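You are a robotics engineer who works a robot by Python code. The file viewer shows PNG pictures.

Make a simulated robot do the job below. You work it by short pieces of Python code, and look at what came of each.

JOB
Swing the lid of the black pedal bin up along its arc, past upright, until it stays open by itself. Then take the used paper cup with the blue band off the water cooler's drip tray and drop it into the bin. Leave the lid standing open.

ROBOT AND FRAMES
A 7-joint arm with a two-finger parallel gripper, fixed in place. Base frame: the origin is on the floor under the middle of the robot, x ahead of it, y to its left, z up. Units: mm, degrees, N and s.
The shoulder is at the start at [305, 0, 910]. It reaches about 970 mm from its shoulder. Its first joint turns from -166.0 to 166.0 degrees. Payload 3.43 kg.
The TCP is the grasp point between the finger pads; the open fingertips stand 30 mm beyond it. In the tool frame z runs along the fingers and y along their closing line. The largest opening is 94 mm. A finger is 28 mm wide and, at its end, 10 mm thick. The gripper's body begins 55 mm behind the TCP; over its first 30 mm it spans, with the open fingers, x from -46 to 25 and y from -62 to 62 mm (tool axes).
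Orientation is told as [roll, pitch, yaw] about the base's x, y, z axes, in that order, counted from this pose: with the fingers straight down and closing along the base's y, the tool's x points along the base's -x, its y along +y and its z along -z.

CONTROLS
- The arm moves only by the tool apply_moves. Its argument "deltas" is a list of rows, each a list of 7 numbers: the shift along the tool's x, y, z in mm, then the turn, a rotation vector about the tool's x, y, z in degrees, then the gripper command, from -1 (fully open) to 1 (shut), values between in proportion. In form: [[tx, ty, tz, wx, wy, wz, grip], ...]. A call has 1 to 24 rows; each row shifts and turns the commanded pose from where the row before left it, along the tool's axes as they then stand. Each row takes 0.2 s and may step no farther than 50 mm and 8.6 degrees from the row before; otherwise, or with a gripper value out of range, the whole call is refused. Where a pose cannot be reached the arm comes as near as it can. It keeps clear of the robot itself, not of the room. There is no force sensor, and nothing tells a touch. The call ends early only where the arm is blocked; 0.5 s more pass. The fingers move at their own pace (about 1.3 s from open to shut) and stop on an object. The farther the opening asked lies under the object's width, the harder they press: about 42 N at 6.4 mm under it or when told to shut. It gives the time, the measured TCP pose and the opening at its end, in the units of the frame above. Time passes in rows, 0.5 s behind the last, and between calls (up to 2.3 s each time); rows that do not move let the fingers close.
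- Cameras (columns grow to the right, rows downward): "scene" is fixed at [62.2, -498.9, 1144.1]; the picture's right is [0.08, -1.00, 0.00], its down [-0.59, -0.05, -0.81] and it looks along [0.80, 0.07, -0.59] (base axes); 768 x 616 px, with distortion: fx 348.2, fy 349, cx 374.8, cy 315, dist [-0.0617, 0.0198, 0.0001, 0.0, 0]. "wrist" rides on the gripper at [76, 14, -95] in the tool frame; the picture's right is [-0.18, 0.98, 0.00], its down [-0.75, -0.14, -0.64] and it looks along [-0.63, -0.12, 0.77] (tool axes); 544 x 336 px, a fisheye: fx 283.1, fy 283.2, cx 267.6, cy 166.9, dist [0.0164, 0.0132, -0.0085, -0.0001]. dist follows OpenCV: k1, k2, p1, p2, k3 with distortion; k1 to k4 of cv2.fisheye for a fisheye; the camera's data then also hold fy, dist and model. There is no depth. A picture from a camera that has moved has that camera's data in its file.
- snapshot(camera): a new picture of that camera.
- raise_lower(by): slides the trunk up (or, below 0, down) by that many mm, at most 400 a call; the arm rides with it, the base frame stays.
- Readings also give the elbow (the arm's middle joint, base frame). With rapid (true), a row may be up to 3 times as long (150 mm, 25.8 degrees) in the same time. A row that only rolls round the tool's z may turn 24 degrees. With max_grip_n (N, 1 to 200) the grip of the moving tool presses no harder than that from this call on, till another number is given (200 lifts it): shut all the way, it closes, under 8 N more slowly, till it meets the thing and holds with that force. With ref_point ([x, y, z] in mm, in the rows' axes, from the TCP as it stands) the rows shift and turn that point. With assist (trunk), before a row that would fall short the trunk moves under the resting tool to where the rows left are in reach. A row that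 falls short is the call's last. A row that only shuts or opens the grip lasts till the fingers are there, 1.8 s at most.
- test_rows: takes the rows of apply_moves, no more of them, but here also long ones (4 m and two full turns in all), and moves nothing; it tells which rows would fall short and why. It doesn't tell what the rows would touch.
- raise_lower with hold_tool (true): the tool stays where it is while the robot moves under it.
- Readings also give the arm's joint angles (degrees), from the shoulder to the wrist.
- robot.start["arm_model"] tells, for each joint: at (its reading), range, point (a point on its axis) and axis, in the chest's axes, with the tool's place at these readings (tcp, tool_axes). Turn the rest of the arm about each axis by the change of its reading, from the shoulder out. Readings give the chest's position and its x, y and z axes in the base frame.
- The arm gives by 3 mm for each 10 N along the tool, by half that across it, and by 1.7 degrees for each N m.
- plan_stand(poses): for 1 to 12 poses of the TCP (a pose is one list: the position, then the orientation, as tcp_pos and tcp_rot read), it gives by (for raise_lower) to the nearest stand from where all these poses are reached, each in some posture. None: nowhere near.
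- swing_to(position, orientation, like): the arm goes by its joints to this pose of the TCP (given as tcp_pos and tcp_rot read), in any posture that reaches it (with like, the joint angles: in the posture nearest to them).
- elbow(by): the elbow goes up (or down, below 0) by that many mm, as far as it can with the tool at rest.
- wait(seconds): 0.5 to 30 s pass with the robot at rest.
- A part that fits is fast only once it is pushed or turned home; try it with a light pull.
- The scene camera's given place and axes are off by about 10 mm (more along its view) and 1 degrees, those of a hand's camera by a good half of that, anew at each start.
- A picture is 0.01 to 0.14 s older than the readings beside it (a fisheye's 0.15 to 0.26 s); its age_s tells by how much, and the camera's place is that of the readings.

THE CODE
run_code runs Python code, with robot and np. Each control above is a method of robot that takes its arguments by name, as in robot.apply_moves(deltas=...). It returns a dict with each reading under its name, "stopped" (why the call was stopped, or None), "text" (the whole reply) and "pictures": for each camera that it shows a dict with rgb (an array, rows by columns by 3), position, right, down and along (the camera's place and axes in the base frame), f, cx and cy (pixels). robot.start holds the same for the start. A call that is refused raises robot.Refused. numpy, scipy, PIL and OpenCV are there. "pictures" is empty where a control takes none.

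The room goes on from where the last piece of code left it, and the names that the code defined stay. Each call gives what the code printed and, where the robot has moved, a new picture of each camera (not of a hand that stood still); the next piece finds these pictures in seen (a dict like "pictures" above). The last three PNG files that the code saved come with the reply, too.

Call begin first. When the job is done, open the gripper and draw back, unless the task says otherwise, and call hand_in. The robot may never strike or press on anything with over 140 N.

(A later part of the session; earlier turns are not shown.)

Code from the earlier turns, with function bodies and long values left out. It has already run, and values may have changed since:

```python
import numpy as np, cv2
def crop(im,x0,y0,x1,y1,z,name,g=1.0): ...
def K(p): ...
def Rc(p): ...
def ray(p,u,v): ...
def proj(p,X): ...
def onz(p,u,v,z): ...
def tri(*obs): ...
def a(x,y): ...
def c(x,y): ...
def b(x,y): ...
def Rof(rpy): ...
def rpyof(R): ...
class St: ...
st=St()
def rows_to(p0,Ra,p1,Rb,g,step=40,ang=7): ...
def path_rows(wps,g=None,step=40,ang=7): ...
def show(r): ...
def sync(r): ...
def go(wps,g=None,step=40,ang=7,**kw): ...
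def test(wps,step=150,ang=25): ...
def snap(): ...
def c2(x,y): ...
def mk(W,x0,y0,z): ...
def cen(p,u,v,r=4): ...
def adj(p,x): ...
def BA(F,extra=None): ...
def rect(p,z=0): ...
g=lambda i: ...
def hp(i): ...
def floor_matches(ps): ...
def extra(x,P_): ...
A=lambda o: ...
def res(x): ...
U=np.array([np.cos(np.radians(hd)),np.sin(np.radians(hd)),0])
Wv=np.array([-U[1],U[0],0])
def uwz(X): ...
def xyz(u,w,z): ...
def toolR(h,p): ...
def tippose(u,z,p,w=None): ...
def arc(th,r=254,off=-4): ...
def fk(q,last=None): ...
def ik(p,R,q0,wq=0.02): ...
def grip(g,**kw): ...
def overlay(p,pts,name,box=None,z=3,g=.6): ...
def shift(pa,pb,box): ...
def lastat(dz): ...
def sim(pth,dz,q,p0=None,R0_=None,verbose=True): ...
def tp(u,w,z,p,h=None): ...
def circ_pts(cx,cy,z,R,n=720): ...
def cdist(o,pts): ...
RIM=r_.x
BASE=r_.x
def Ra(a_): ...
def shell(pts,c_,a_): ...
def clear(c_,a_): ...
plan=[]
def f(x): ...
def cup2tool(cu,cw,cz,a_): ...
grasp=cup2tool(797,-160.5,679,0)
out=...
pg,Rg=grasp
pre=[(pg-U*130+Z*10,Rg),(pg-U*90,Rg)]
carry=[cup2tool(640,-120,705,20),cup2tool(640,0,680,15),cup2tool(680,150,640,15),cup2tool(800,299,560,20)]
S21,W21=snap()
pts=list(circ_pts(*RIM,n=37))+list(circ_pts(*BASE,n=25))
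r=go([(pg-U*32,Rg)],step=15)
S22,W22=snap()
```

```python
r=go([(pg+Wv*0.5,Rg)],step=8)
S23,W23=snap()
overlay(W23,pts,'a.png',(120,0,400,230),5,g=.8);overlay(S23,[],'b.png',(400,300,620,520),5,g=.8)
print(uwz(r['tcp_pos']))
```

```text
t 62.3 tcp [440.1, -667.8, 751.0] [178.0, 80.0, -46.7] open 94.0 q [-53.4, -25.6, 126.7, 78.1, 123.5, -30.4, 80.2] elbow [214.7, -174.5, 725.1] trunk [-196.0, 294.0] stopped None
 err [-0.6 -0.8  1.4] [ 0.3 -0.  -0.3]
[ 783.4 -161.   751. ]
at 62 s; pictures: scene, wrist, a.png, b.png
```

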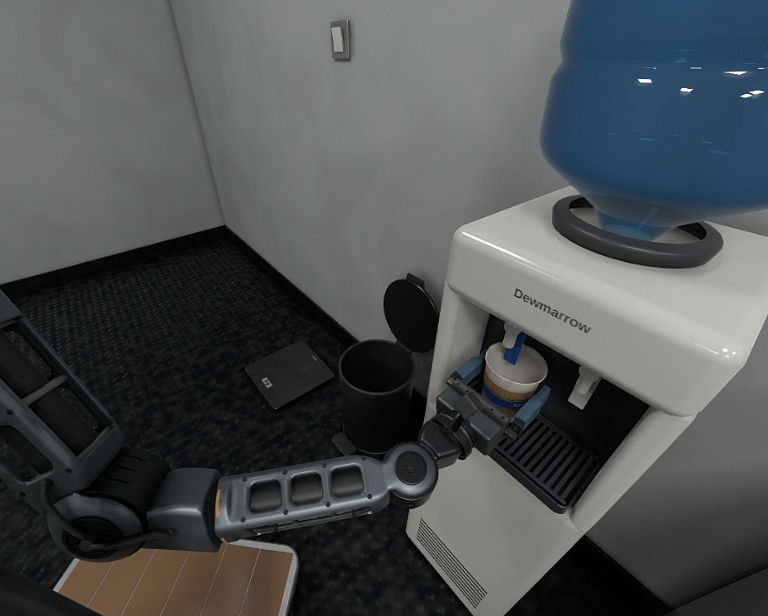

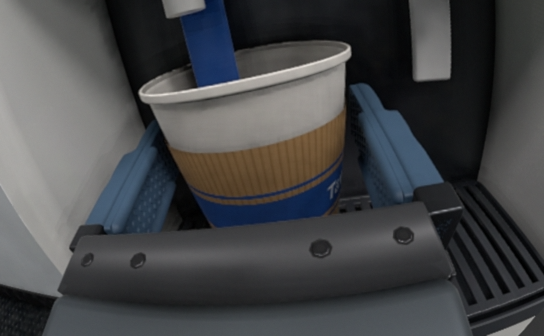

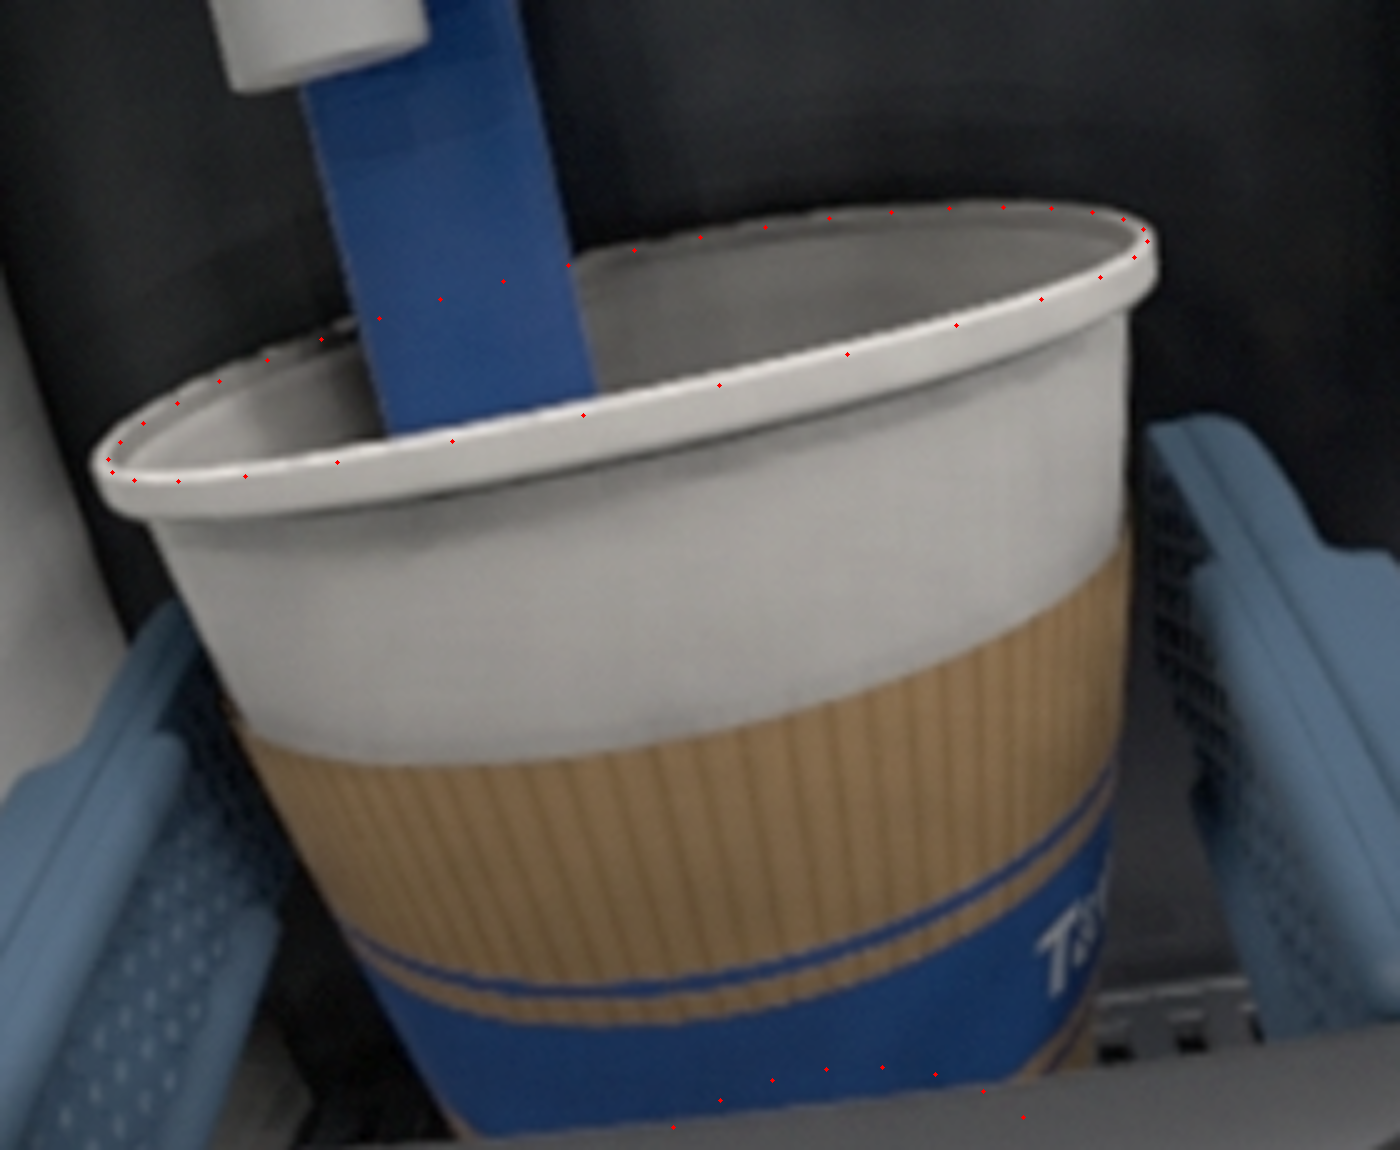

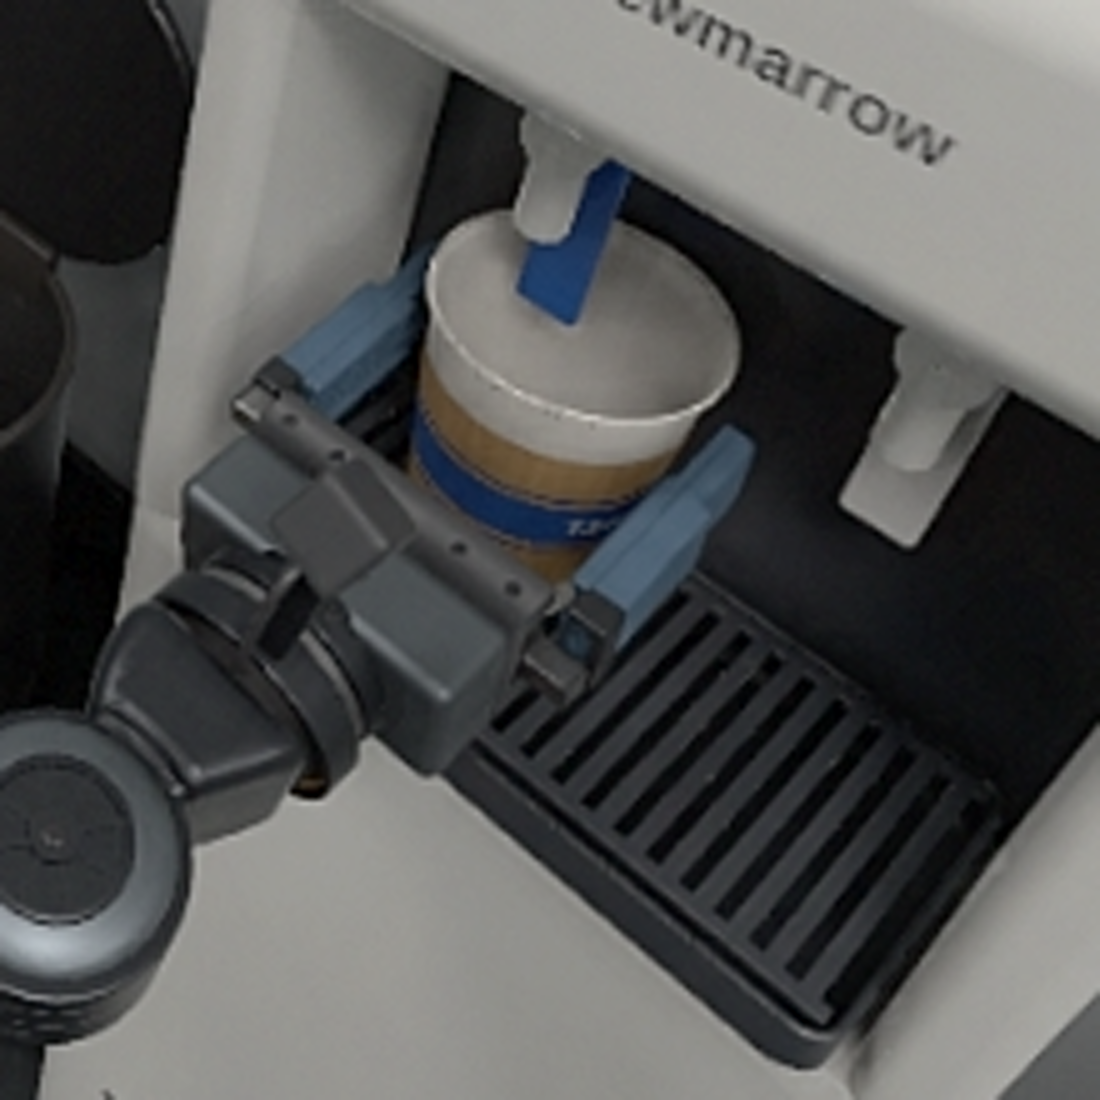

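```python
r=grip(1,max_grip_n=6)
r=robot.wait(seconds=1.0);show(r);st.last=r
S24,W24=snap()
overlay(W24,pts,'a.png',(120,0,400,230),4,g=.8);overlay(S24,[],'b.png',(400,300,620,520),4,g=.8)
```

```text
t 63.9 tcp [439.9, -667.3, 751.1] [179.2, 80.1, -45.4] open 78.9 q [-53.3, -25.6, 126.5, 78.3, 123.5, -30.3, 80.5] elbow [213.4, -173.6, 727.4] trunk [-196.0, 294.0] stopped None
t 64.9 tcp [439.9, -667.5, 751.2] [178.9, 80.1, -45.8] open 73.1 q [-53.2, -25.6, 126.5, 78.3, 123.4, -30.2, 80.5] elbow [212.0, -176.5, 729.6] trunk [-196.0, 294.0] stopped None
at 65 s; pictures: scene, wrist, a.png, b.png
```

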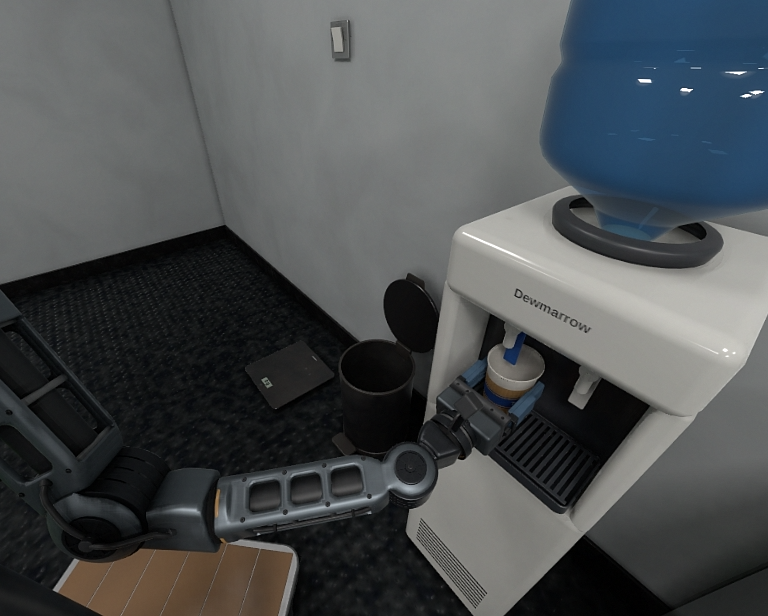

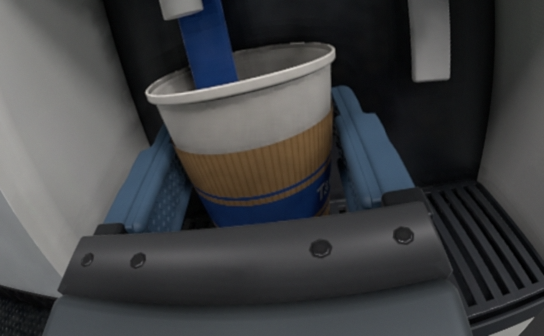

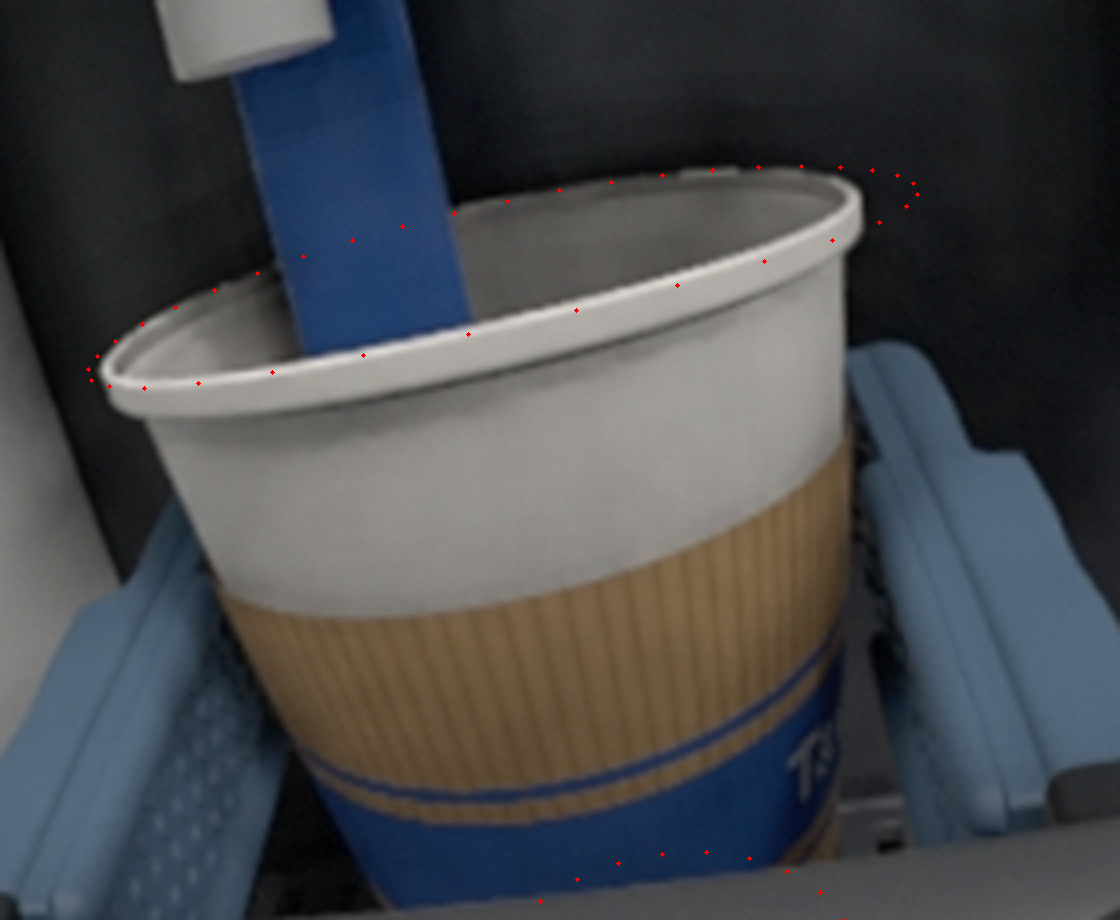

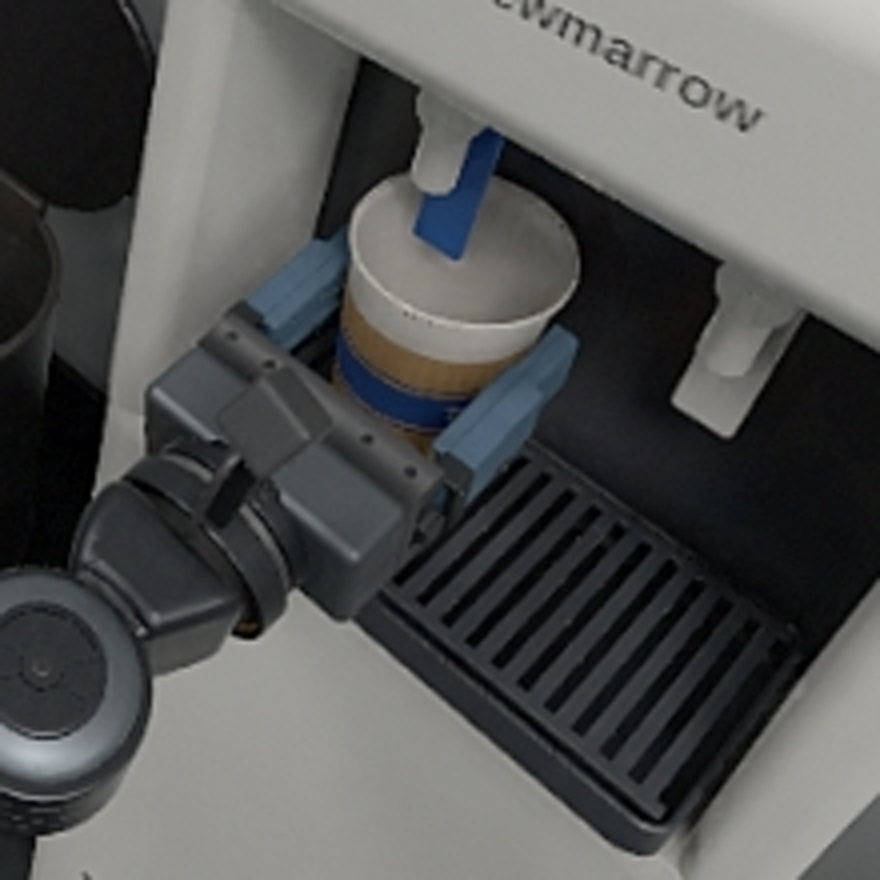

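```python
r=grip(1,max_grip_n=4)
r=robot.wait(seconds=1.0);show(r)
r=robot.wait(seconds=1.0);show(r);st.last=r
S24,W24=snap()
overlay(W24,pts,'a.png',(120,0,400,230),4,g=.8)
```

```text
t 66.5 tcp [439.7, -667.3, 750.9] [-179.0, 79.9, -43.8] open 73.2 q [-53.2, -25.6, 126.5, 78.3, 123.6, -30.2, 80.6] elbow [217.2, -175.7, 728.5] trunk [-196.0, 294.0] stopped None
t 67.5 tcp [439.3, -667.1, 750.0] [-178.9, 80.1, -43.6] open 68.9 q [-53.1, -25.6, 126.3, 78.4, 123.5, -30.1, 80.9] elbow [217.2, -175.7, 728.5] trunk [-196.0, 294.0] stopped None
t 68.5 tcp [439.6, -667.2, 749.5] [179.5, 80.0, -45.4] open 68.4 q [-53.3, -25.5, 126.6, 78.2, 123.7, -30.3, 80.2] elbow [214.1, -175.5, 730.9] trunk [-196.0, 294.0] stopped None
at 69 s; pictures: scene, wrist, a.png
```

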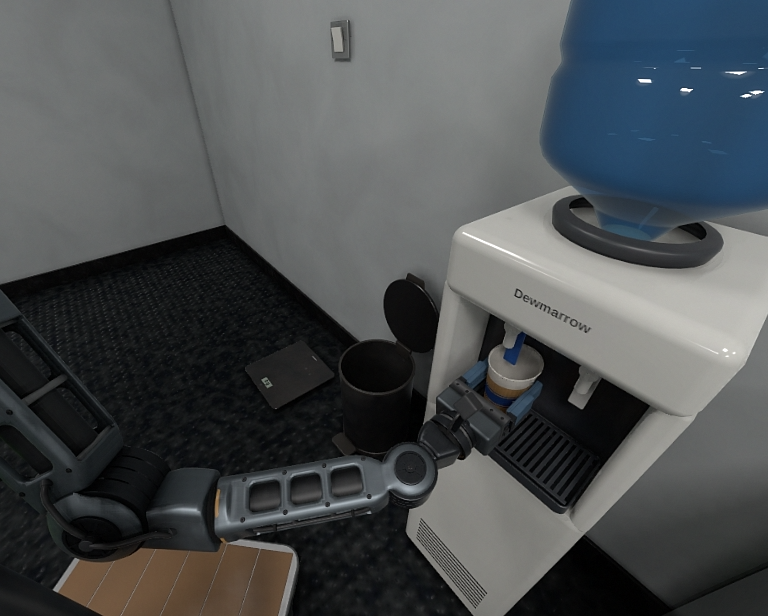

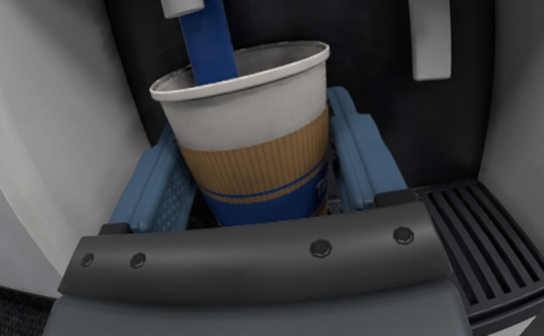

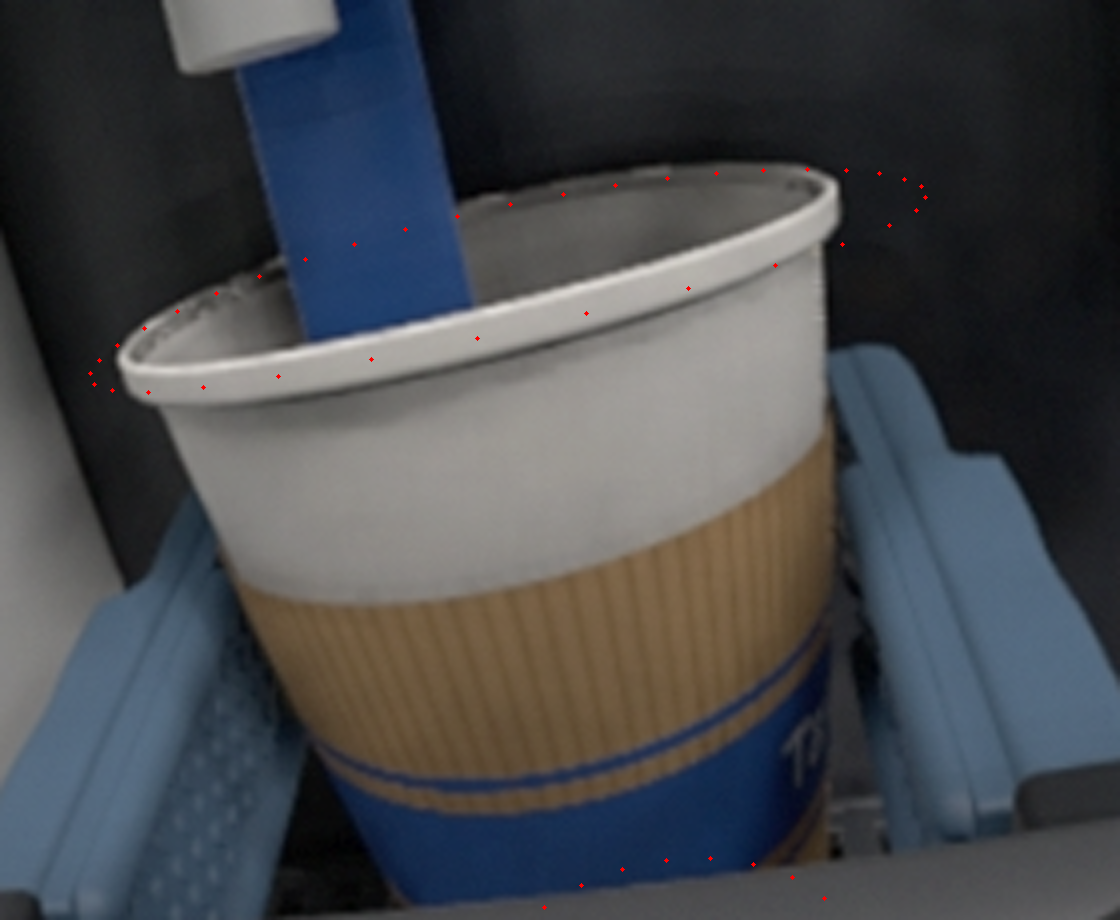

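```python
r=robot.wait(seconds=2.0);show(r);st.last=r
S25,W25=snap()
overlay(W25,[],'a.png',(120,0,400,230),4,g=.8);overlay(S25,pts[:37],'b.png',(470,320,570,420),10,g=.8)
```

```text
t 70.5 tcp [438.9, -667.1, 749.8] [179.4, 80.2, -45.4] open 70.3 q [-52.9, -25.7, 126.1, 78.5, 123.3, -30.1, 80.8] elbow [211.8, -175.2, 727.1] trunk [-196.0, 294.0] stopped None
at 71 s; pictures: scene, wrist, a.png, b.png
```

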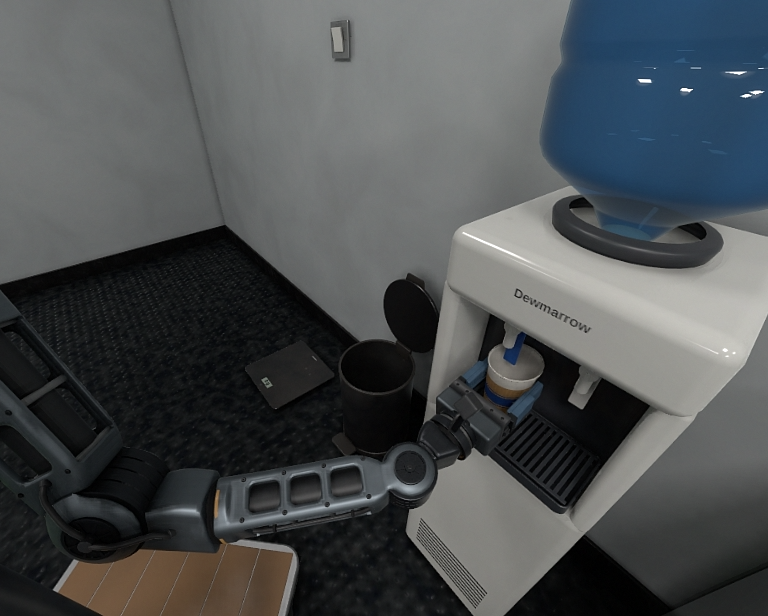

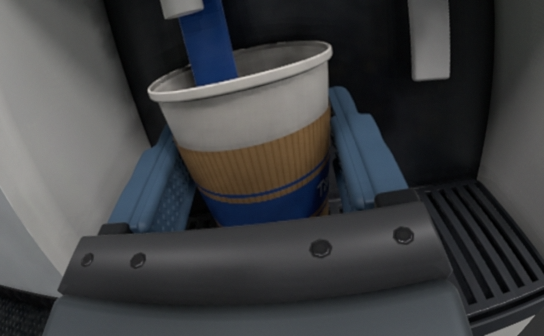

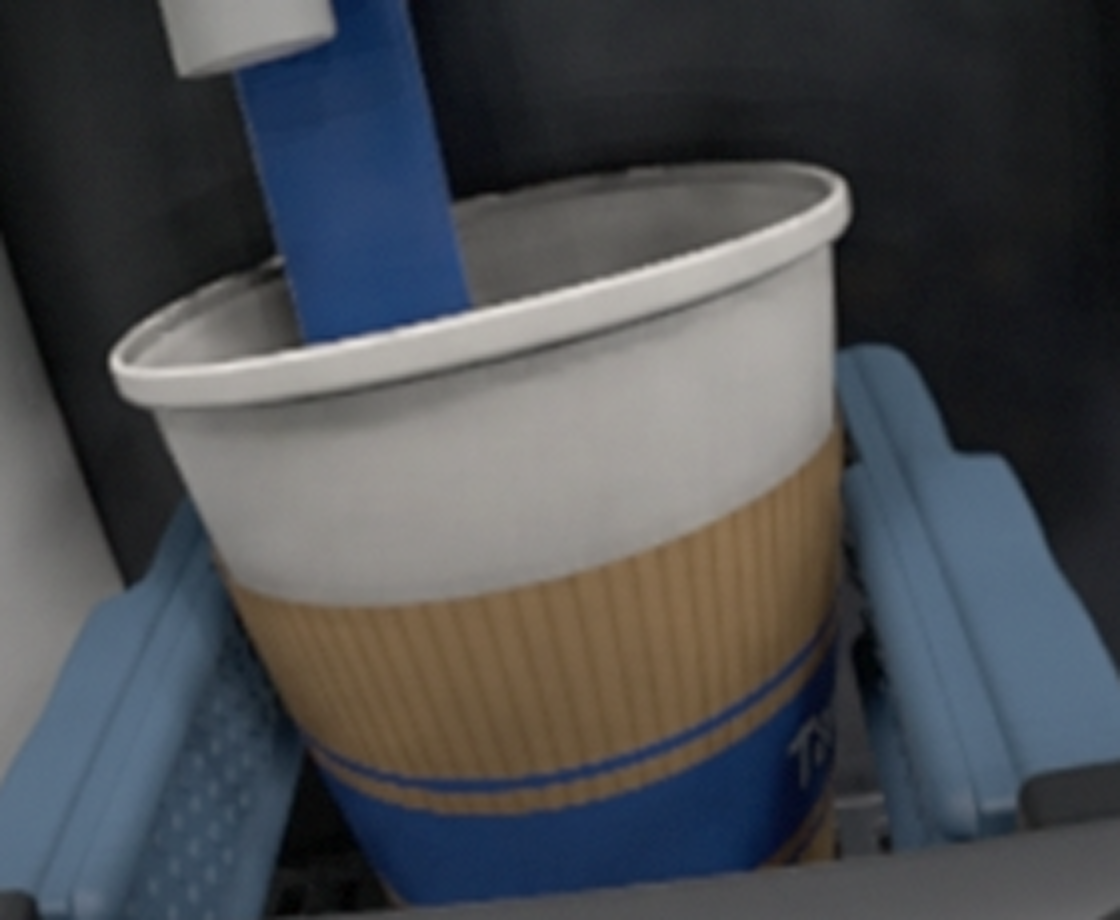

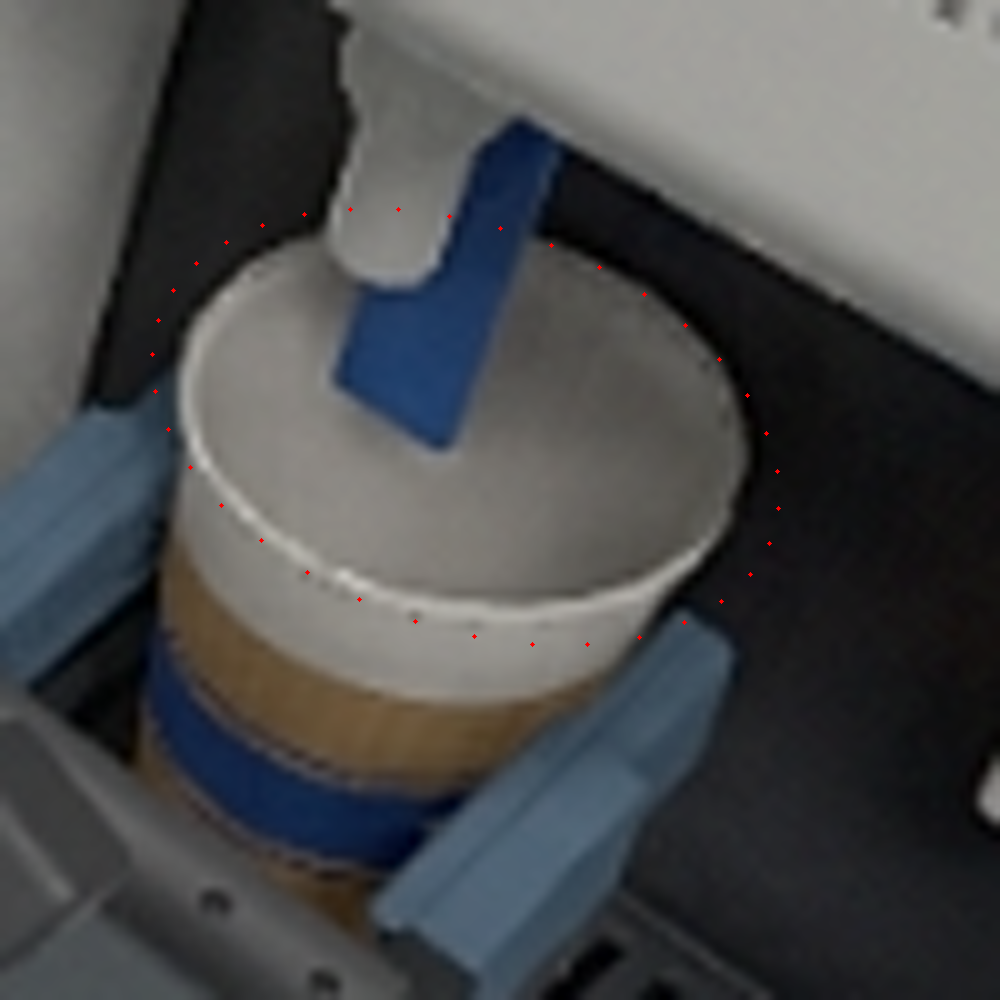

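```python
CW=-145
st1=[(796,-155,682,0)]+[(cu,CW,cz,a_) for a_,cu,cz in plan[:5]]
r=go([cup2tool(*o) for o in st1],step=4,ang=1.7)
S26,W26=snap()
def rimpts(cu,cw,cz,a_):
    t=np.linspace(0,2*np.pi,37);q=np.c_[46*np.cos(t),41*np.sin(t),111+0*t]@Ra(a_).T+[cu,cw,cz];return [xyz(*x) for x in q]
overlay(W26,[],'a.png',(120,0,400,230),4,g=.8);overlay(S26,rimpts(*st1[-1]),'b.png',(430,300,590,460),6,g=.8)
```

```text
t 74.7 tcp [440.6, -646.9, 765.5] [-0.1, 79.8, 134.9] open 70.3 q [-41.7, -31.8, 111.3, 94.2, 69.4, -31.4, 141.9] elbow [161.4, -175.1, 746.9] trunk [-196.0, 294.0] stopped None
 err [-1.2 -0.1  0.5] [ 0.  -0.2  0. ]
at 75 s; pictures: scene, wrist, a.png, b.png
```

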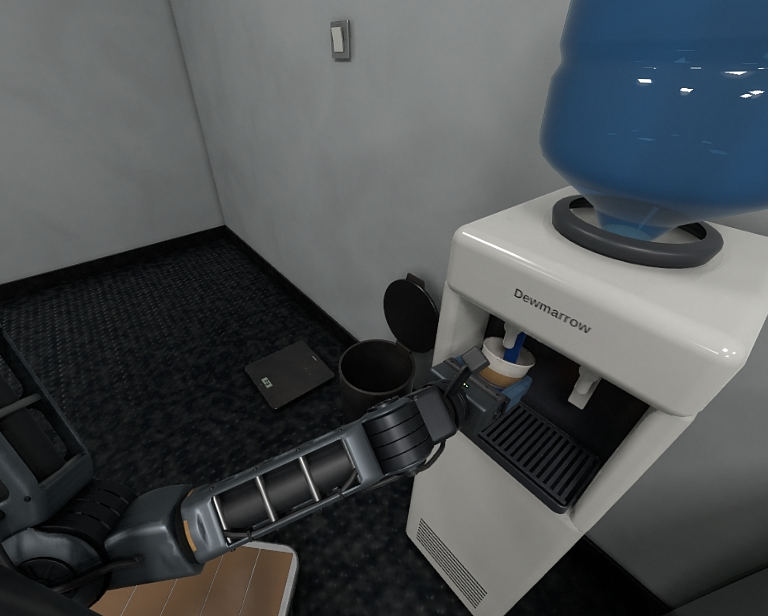

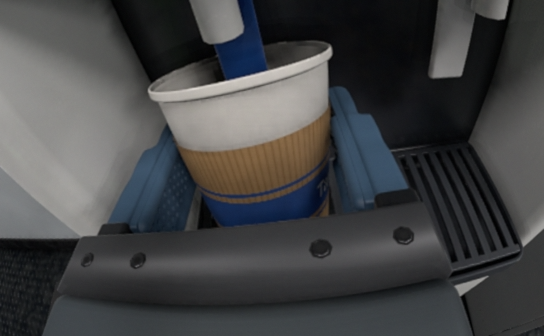

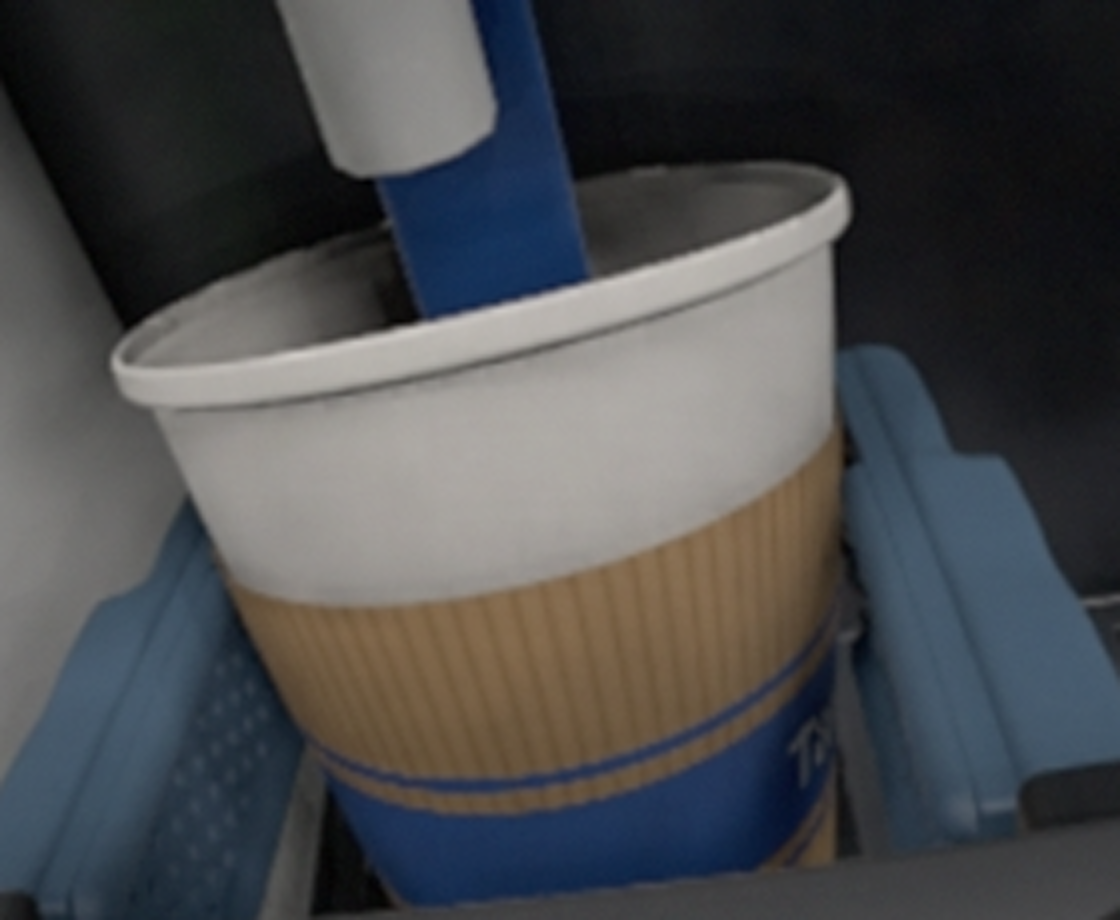

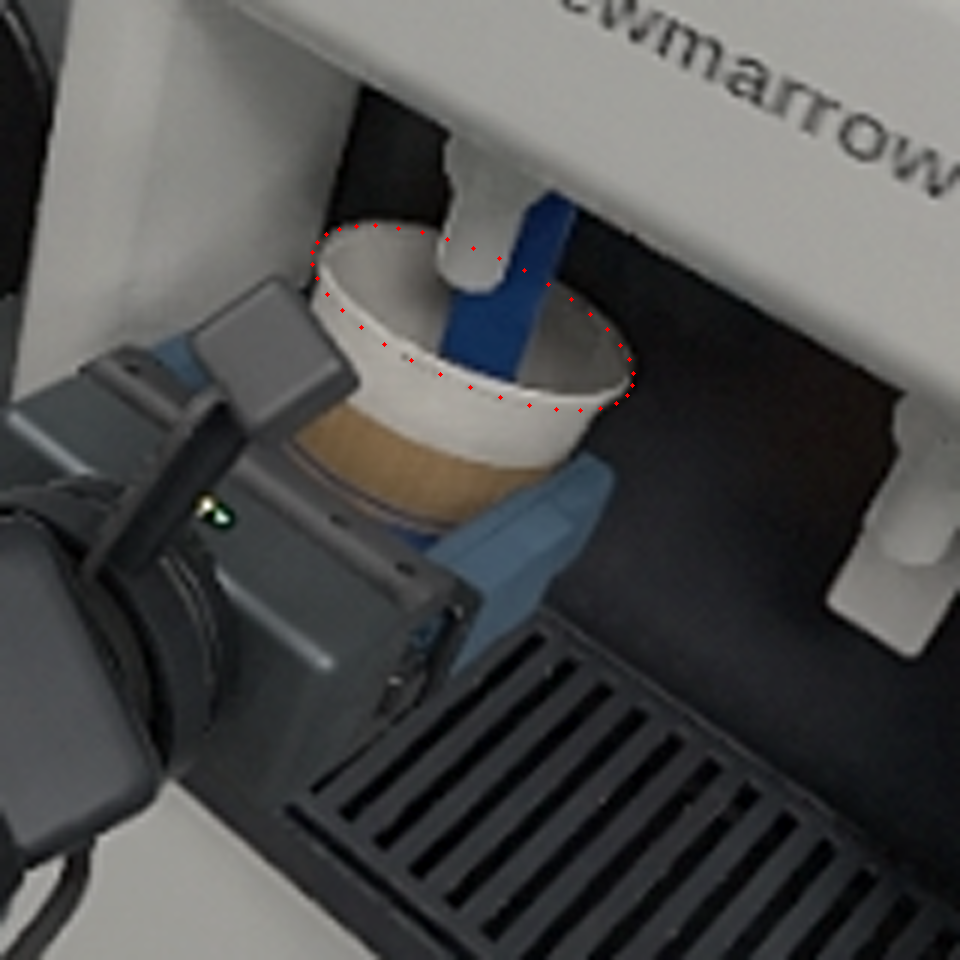

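```python
st2=[(cu-(a_-20)*.08,CW,cz,a_) for a_,cu,cz in plan[5:9]]+[(721,CW,704,42)]
st3=[(714,CW,705,44),(704,CW,705,45),(690,CW,705,45),(665,CW,705,45)]
t=test([cup2tool(*o) for o in st2+st3])
if 'every row' in t['text']:
    r=go([cup2tool(*o) for o in st2],step=4,ang=1.7)
    S27,W27=snap()
    overlay(W27,[],'a.png',(120,0,400,230),4,g=.8);overlay(S27,rimpts(*st2[-1]),'b.png',(430,280,590,440),6,g=.8)
```

```text
9 every row is in reach
t 77.9 tcp [431.9, -639.4, 765.6] [0.3, 58.1, 135.3] open 70.3 q [-49.9, -33.2, 123.0, 98.7, 49.0, -59.5, 159.9] elbow [176.1, -204.3, 753.8] trunk [-196.0, 294.0] stopped None
 err [-1.5 -0.9 -0.1] [-0.   0.1 -0.2]
at 78 s; pictures: scene, wrist, a.png, b.png
```

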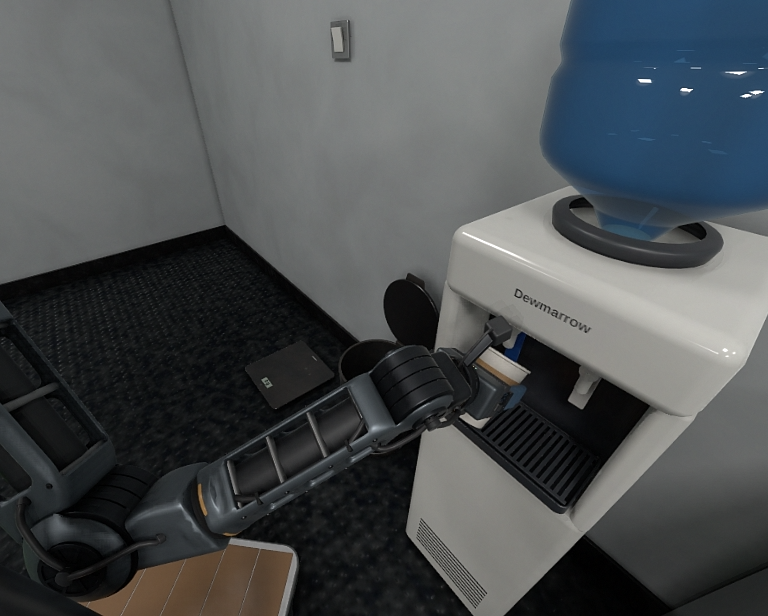

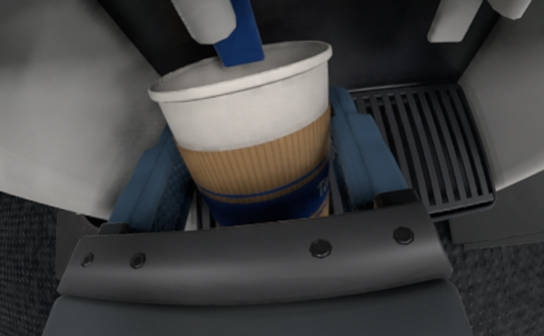

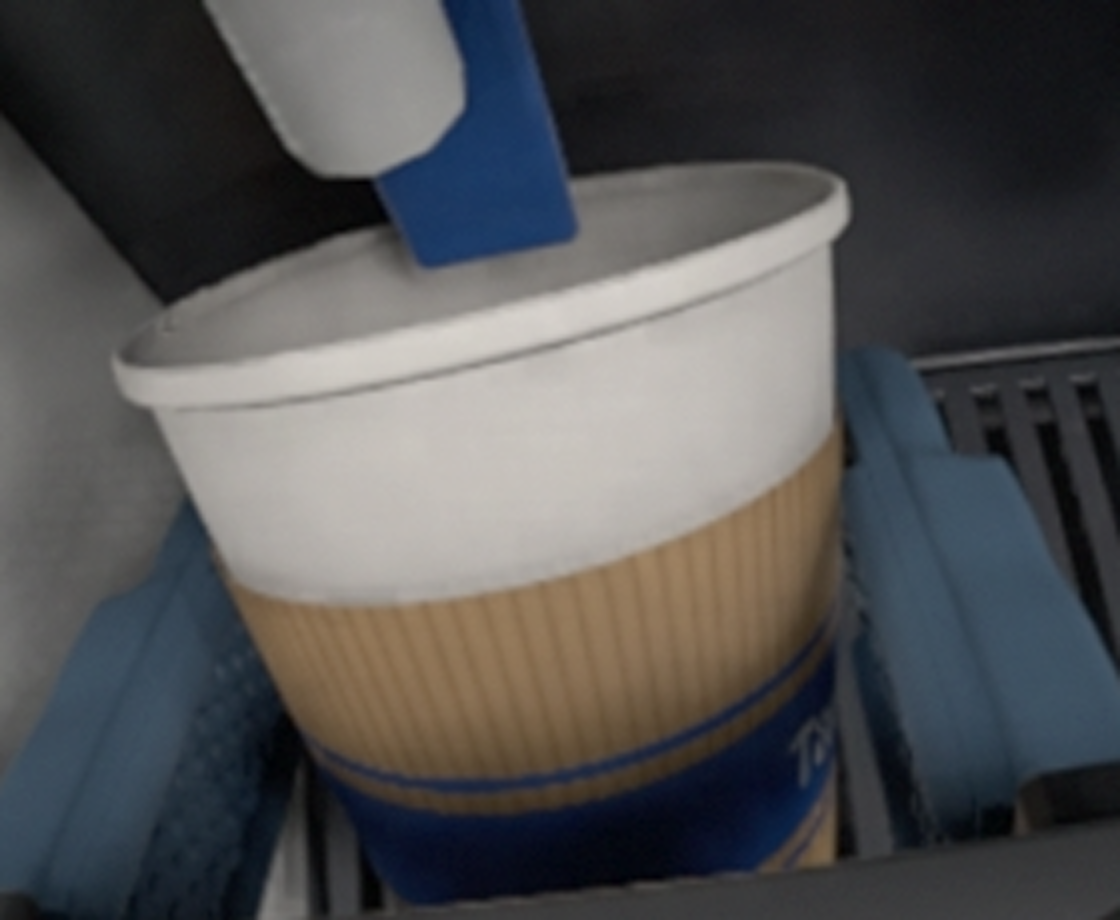

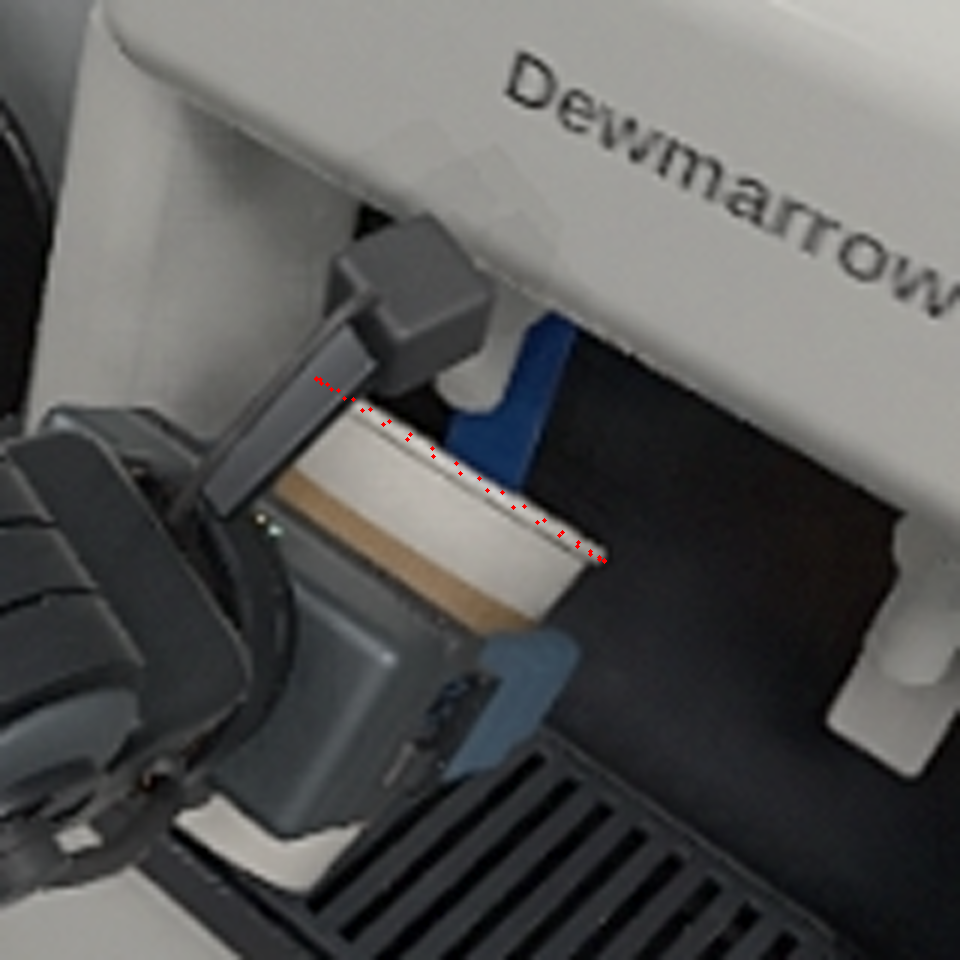

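```python
r=go([cup2tool(*o) for o in st3],step=5,ang=1.7)
S28,W28=snap()
overlay(W28,[],'a.png',(120,0,400,230),4,g=.8);overlay(S28,rimpts(*st3[-1]),'b.png',(410,290,610,460),5,g=.8)
carry=[cup2tool(650,-145,705,25),cup2tool(645,-100,700,10),cup2tool(640,0,680,10),cup2tool(680,150,640,10),cup2tool(780,299,560,10)]
test(carry)
```

```text
t 81.0 tcp [393.0, -601.1, 762.6] [-0.3, 54.8, 134.7] open 70.3 q [-43.6, -28.7, 123.4, 105.8, 48.4, -68.6, 157.9] elbow [175.6, -171.0, 738.5] trunk [-196.0, 294.0] stopped None
 err [-3.1  0.  -2. ] [ 0.1 -0.2  0.2]
7 every row is in reach
at 81 s; pictures: scene, wrist, a.png, b.png
```

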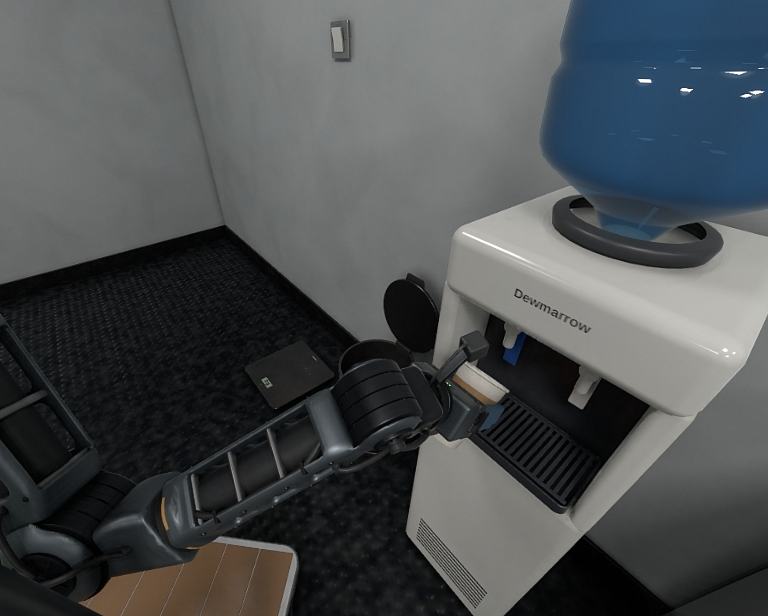

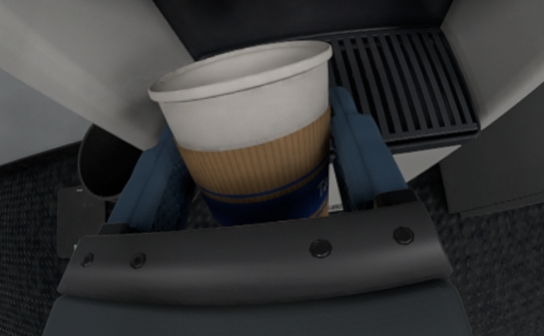

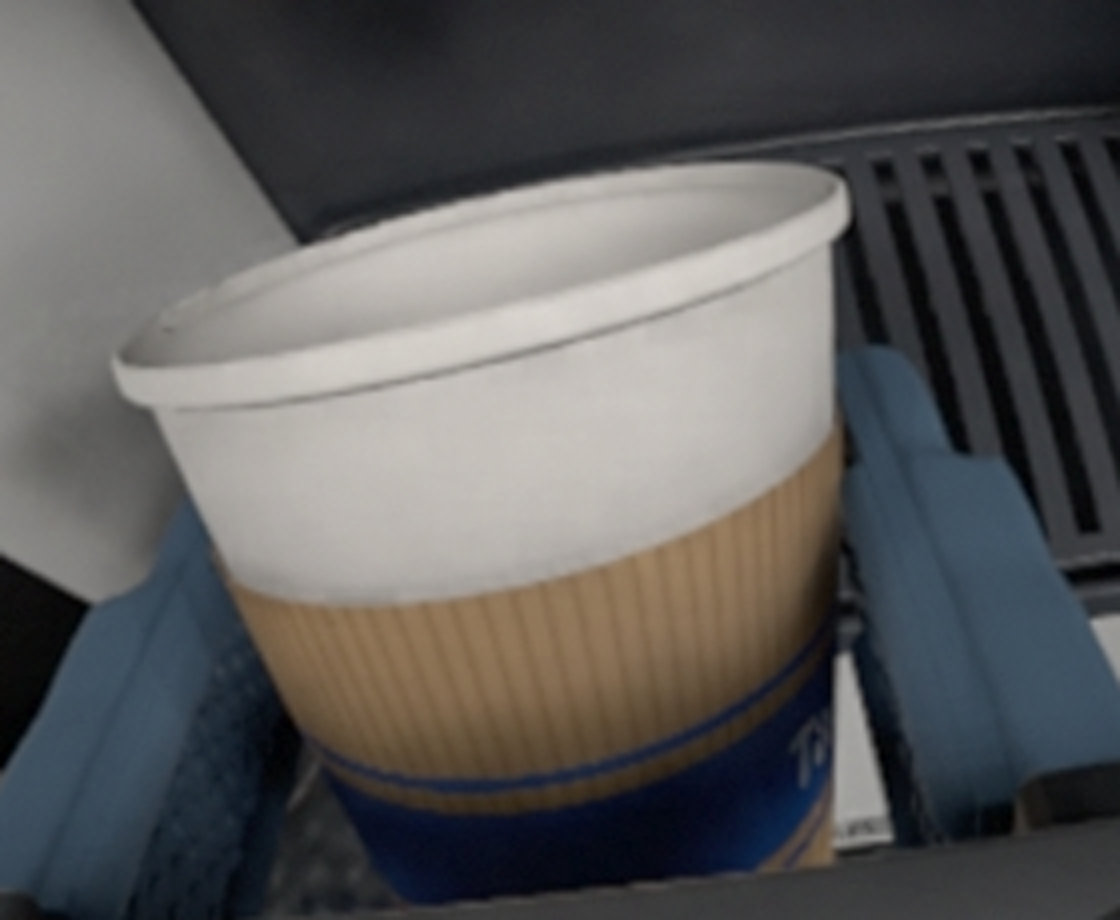

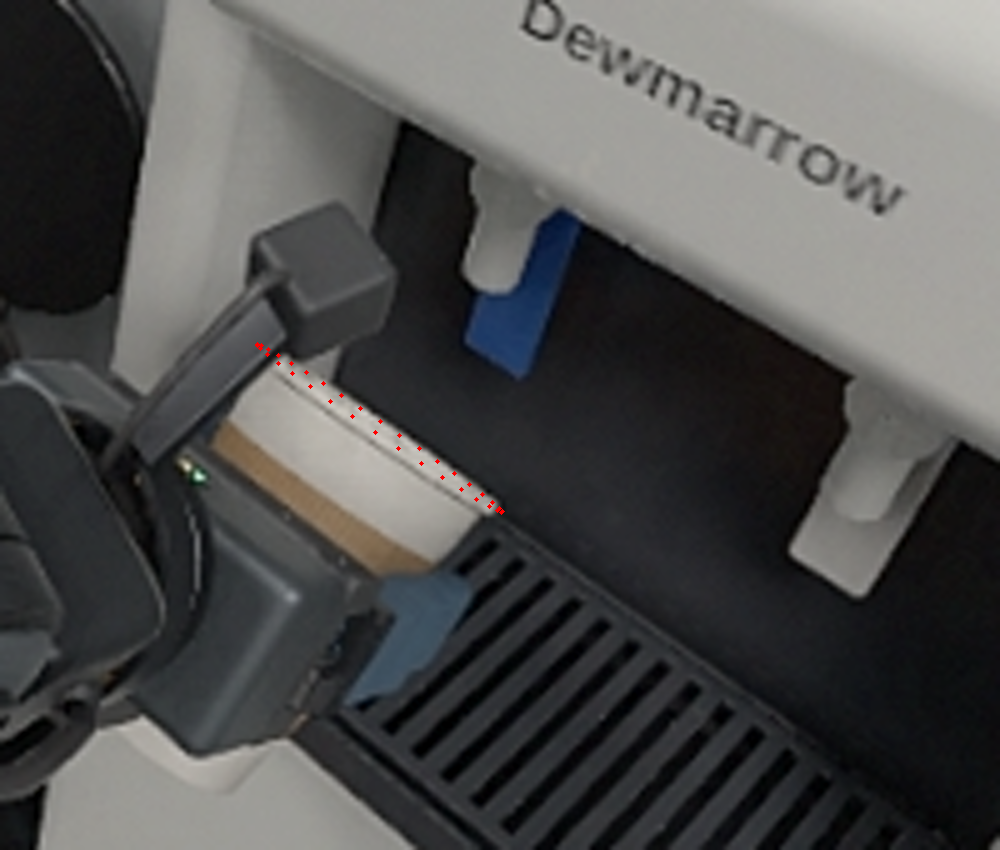

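```python
carry=[cup2tool(640,-145,705,25),cup2tool(635,-100,700,10),cup2tool(635,0,670,10),cup2tool(670,150,620,10),cup2tool(780,299,550,10)]
t=test(carry)
if 'every row' in t['text']:
    r=go(carry,step=22,ang=4)
    S29,W29=snap()
    drop=[cup2tool(880,299,450,15),cup2tool(900,299,345,22)]
    test(drop)
    print(robot.plan_stand(poses=[list(map(float,p))+list(map(float,rpyof(R))) for p,R in drop])['text'])
```

```text
7 every row is in reach
t 88.8 tcp [759.3, -338.9, 621.4] [54.9, 89.8, -170.0] open 70.3 q [-30.4, 48.4, 125.6, 92.1, 72.9, -47.0, 55.9] elbow [568.1, 116.4, 795.4] trunk [-196.0, 294.0] stopped None
 err [-2.7  0.3 -0.5] [ 0.1 -0.1 -0.2]
2 would fall short: row 2 (row 2: the arm is stretched; short by 46.0 mm and 3.0 degrees; the last pose is in reach with the trunk moved by -150.0 mm; with assist the robot looks for a place from which the rows are in reach)
by: -100.0
at 89 s; pictures: scene, wrist
```

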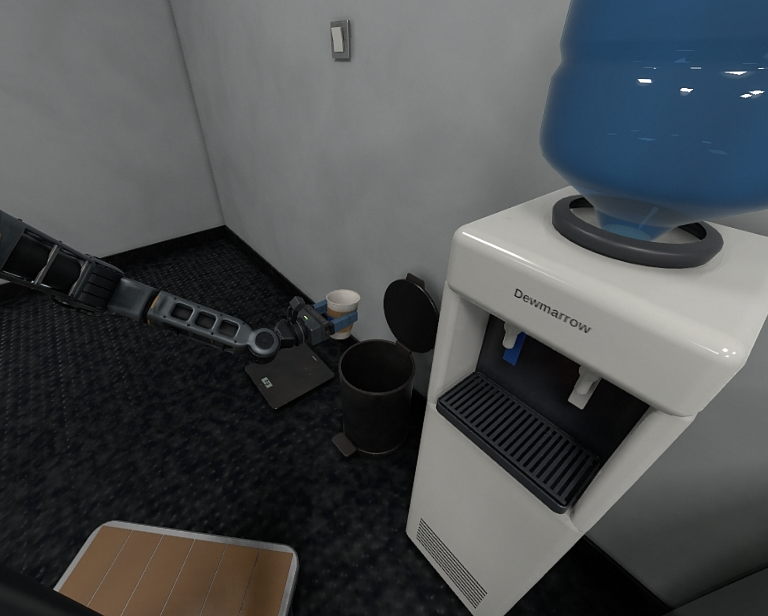

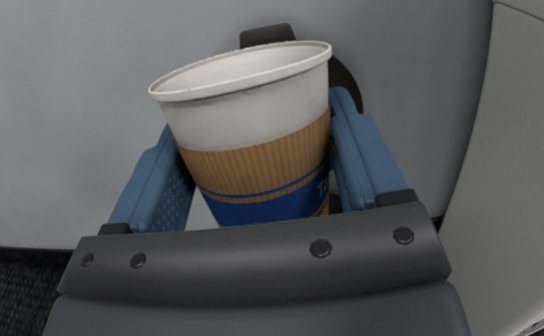

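```python
r=robot.raise_lower(by=-165,hold_tool=True);show(r);sync(r)
drop=[cup2tool(885,299,440,18),cup2tool(892,299,330,25)]
p,R=drop[-1];print('body',uwz(p+R@[-46,0,-55]),uwz(p+R@[-46,0,-85]),uwz(p+R@[-50,0,-130]),'tip',uwz(p+R@[14,0,30]))
t=test(drop)
if 'every row' in t['text']:
    r=go(drop,step=20,ang=4)
    S30,W30=snap()
    overlay(S30,[],'b.png',(280,260,460,470),5)
```

```text
t 91.8 tcp [757.7, -337.6, 622.4] [57.5, 89.9, -167.3] open 70.3 q [-32.7, 60.9, 118.7, 116.9, 46.4, -50.7, 78.5] elbow [614.2, 156.9, 704.2] trunk [-31.0, 459.0] stopped None
body [844.3 299.  369.6] [815.3 299.  377.4] [770.8 299.  385.1] tip [941.9 299.  405.5]
3 every row is in reach
t 95.2 tcp [854.2, -432.7, 397.8] [0.2, 75.0, 135.2] open 70.3 q [-5.8, 49.1, 107.1, 65.2, 54.6, -30.6, 58.9] elbow [601.4, -6.7, 641.5] trunk [-31.0, 459.0] stopped None
 err [-0.2 -1.1 -2. ] [-0.   0.  -0.1]
at 95 s; pictures: scene, wrist, b.png
```

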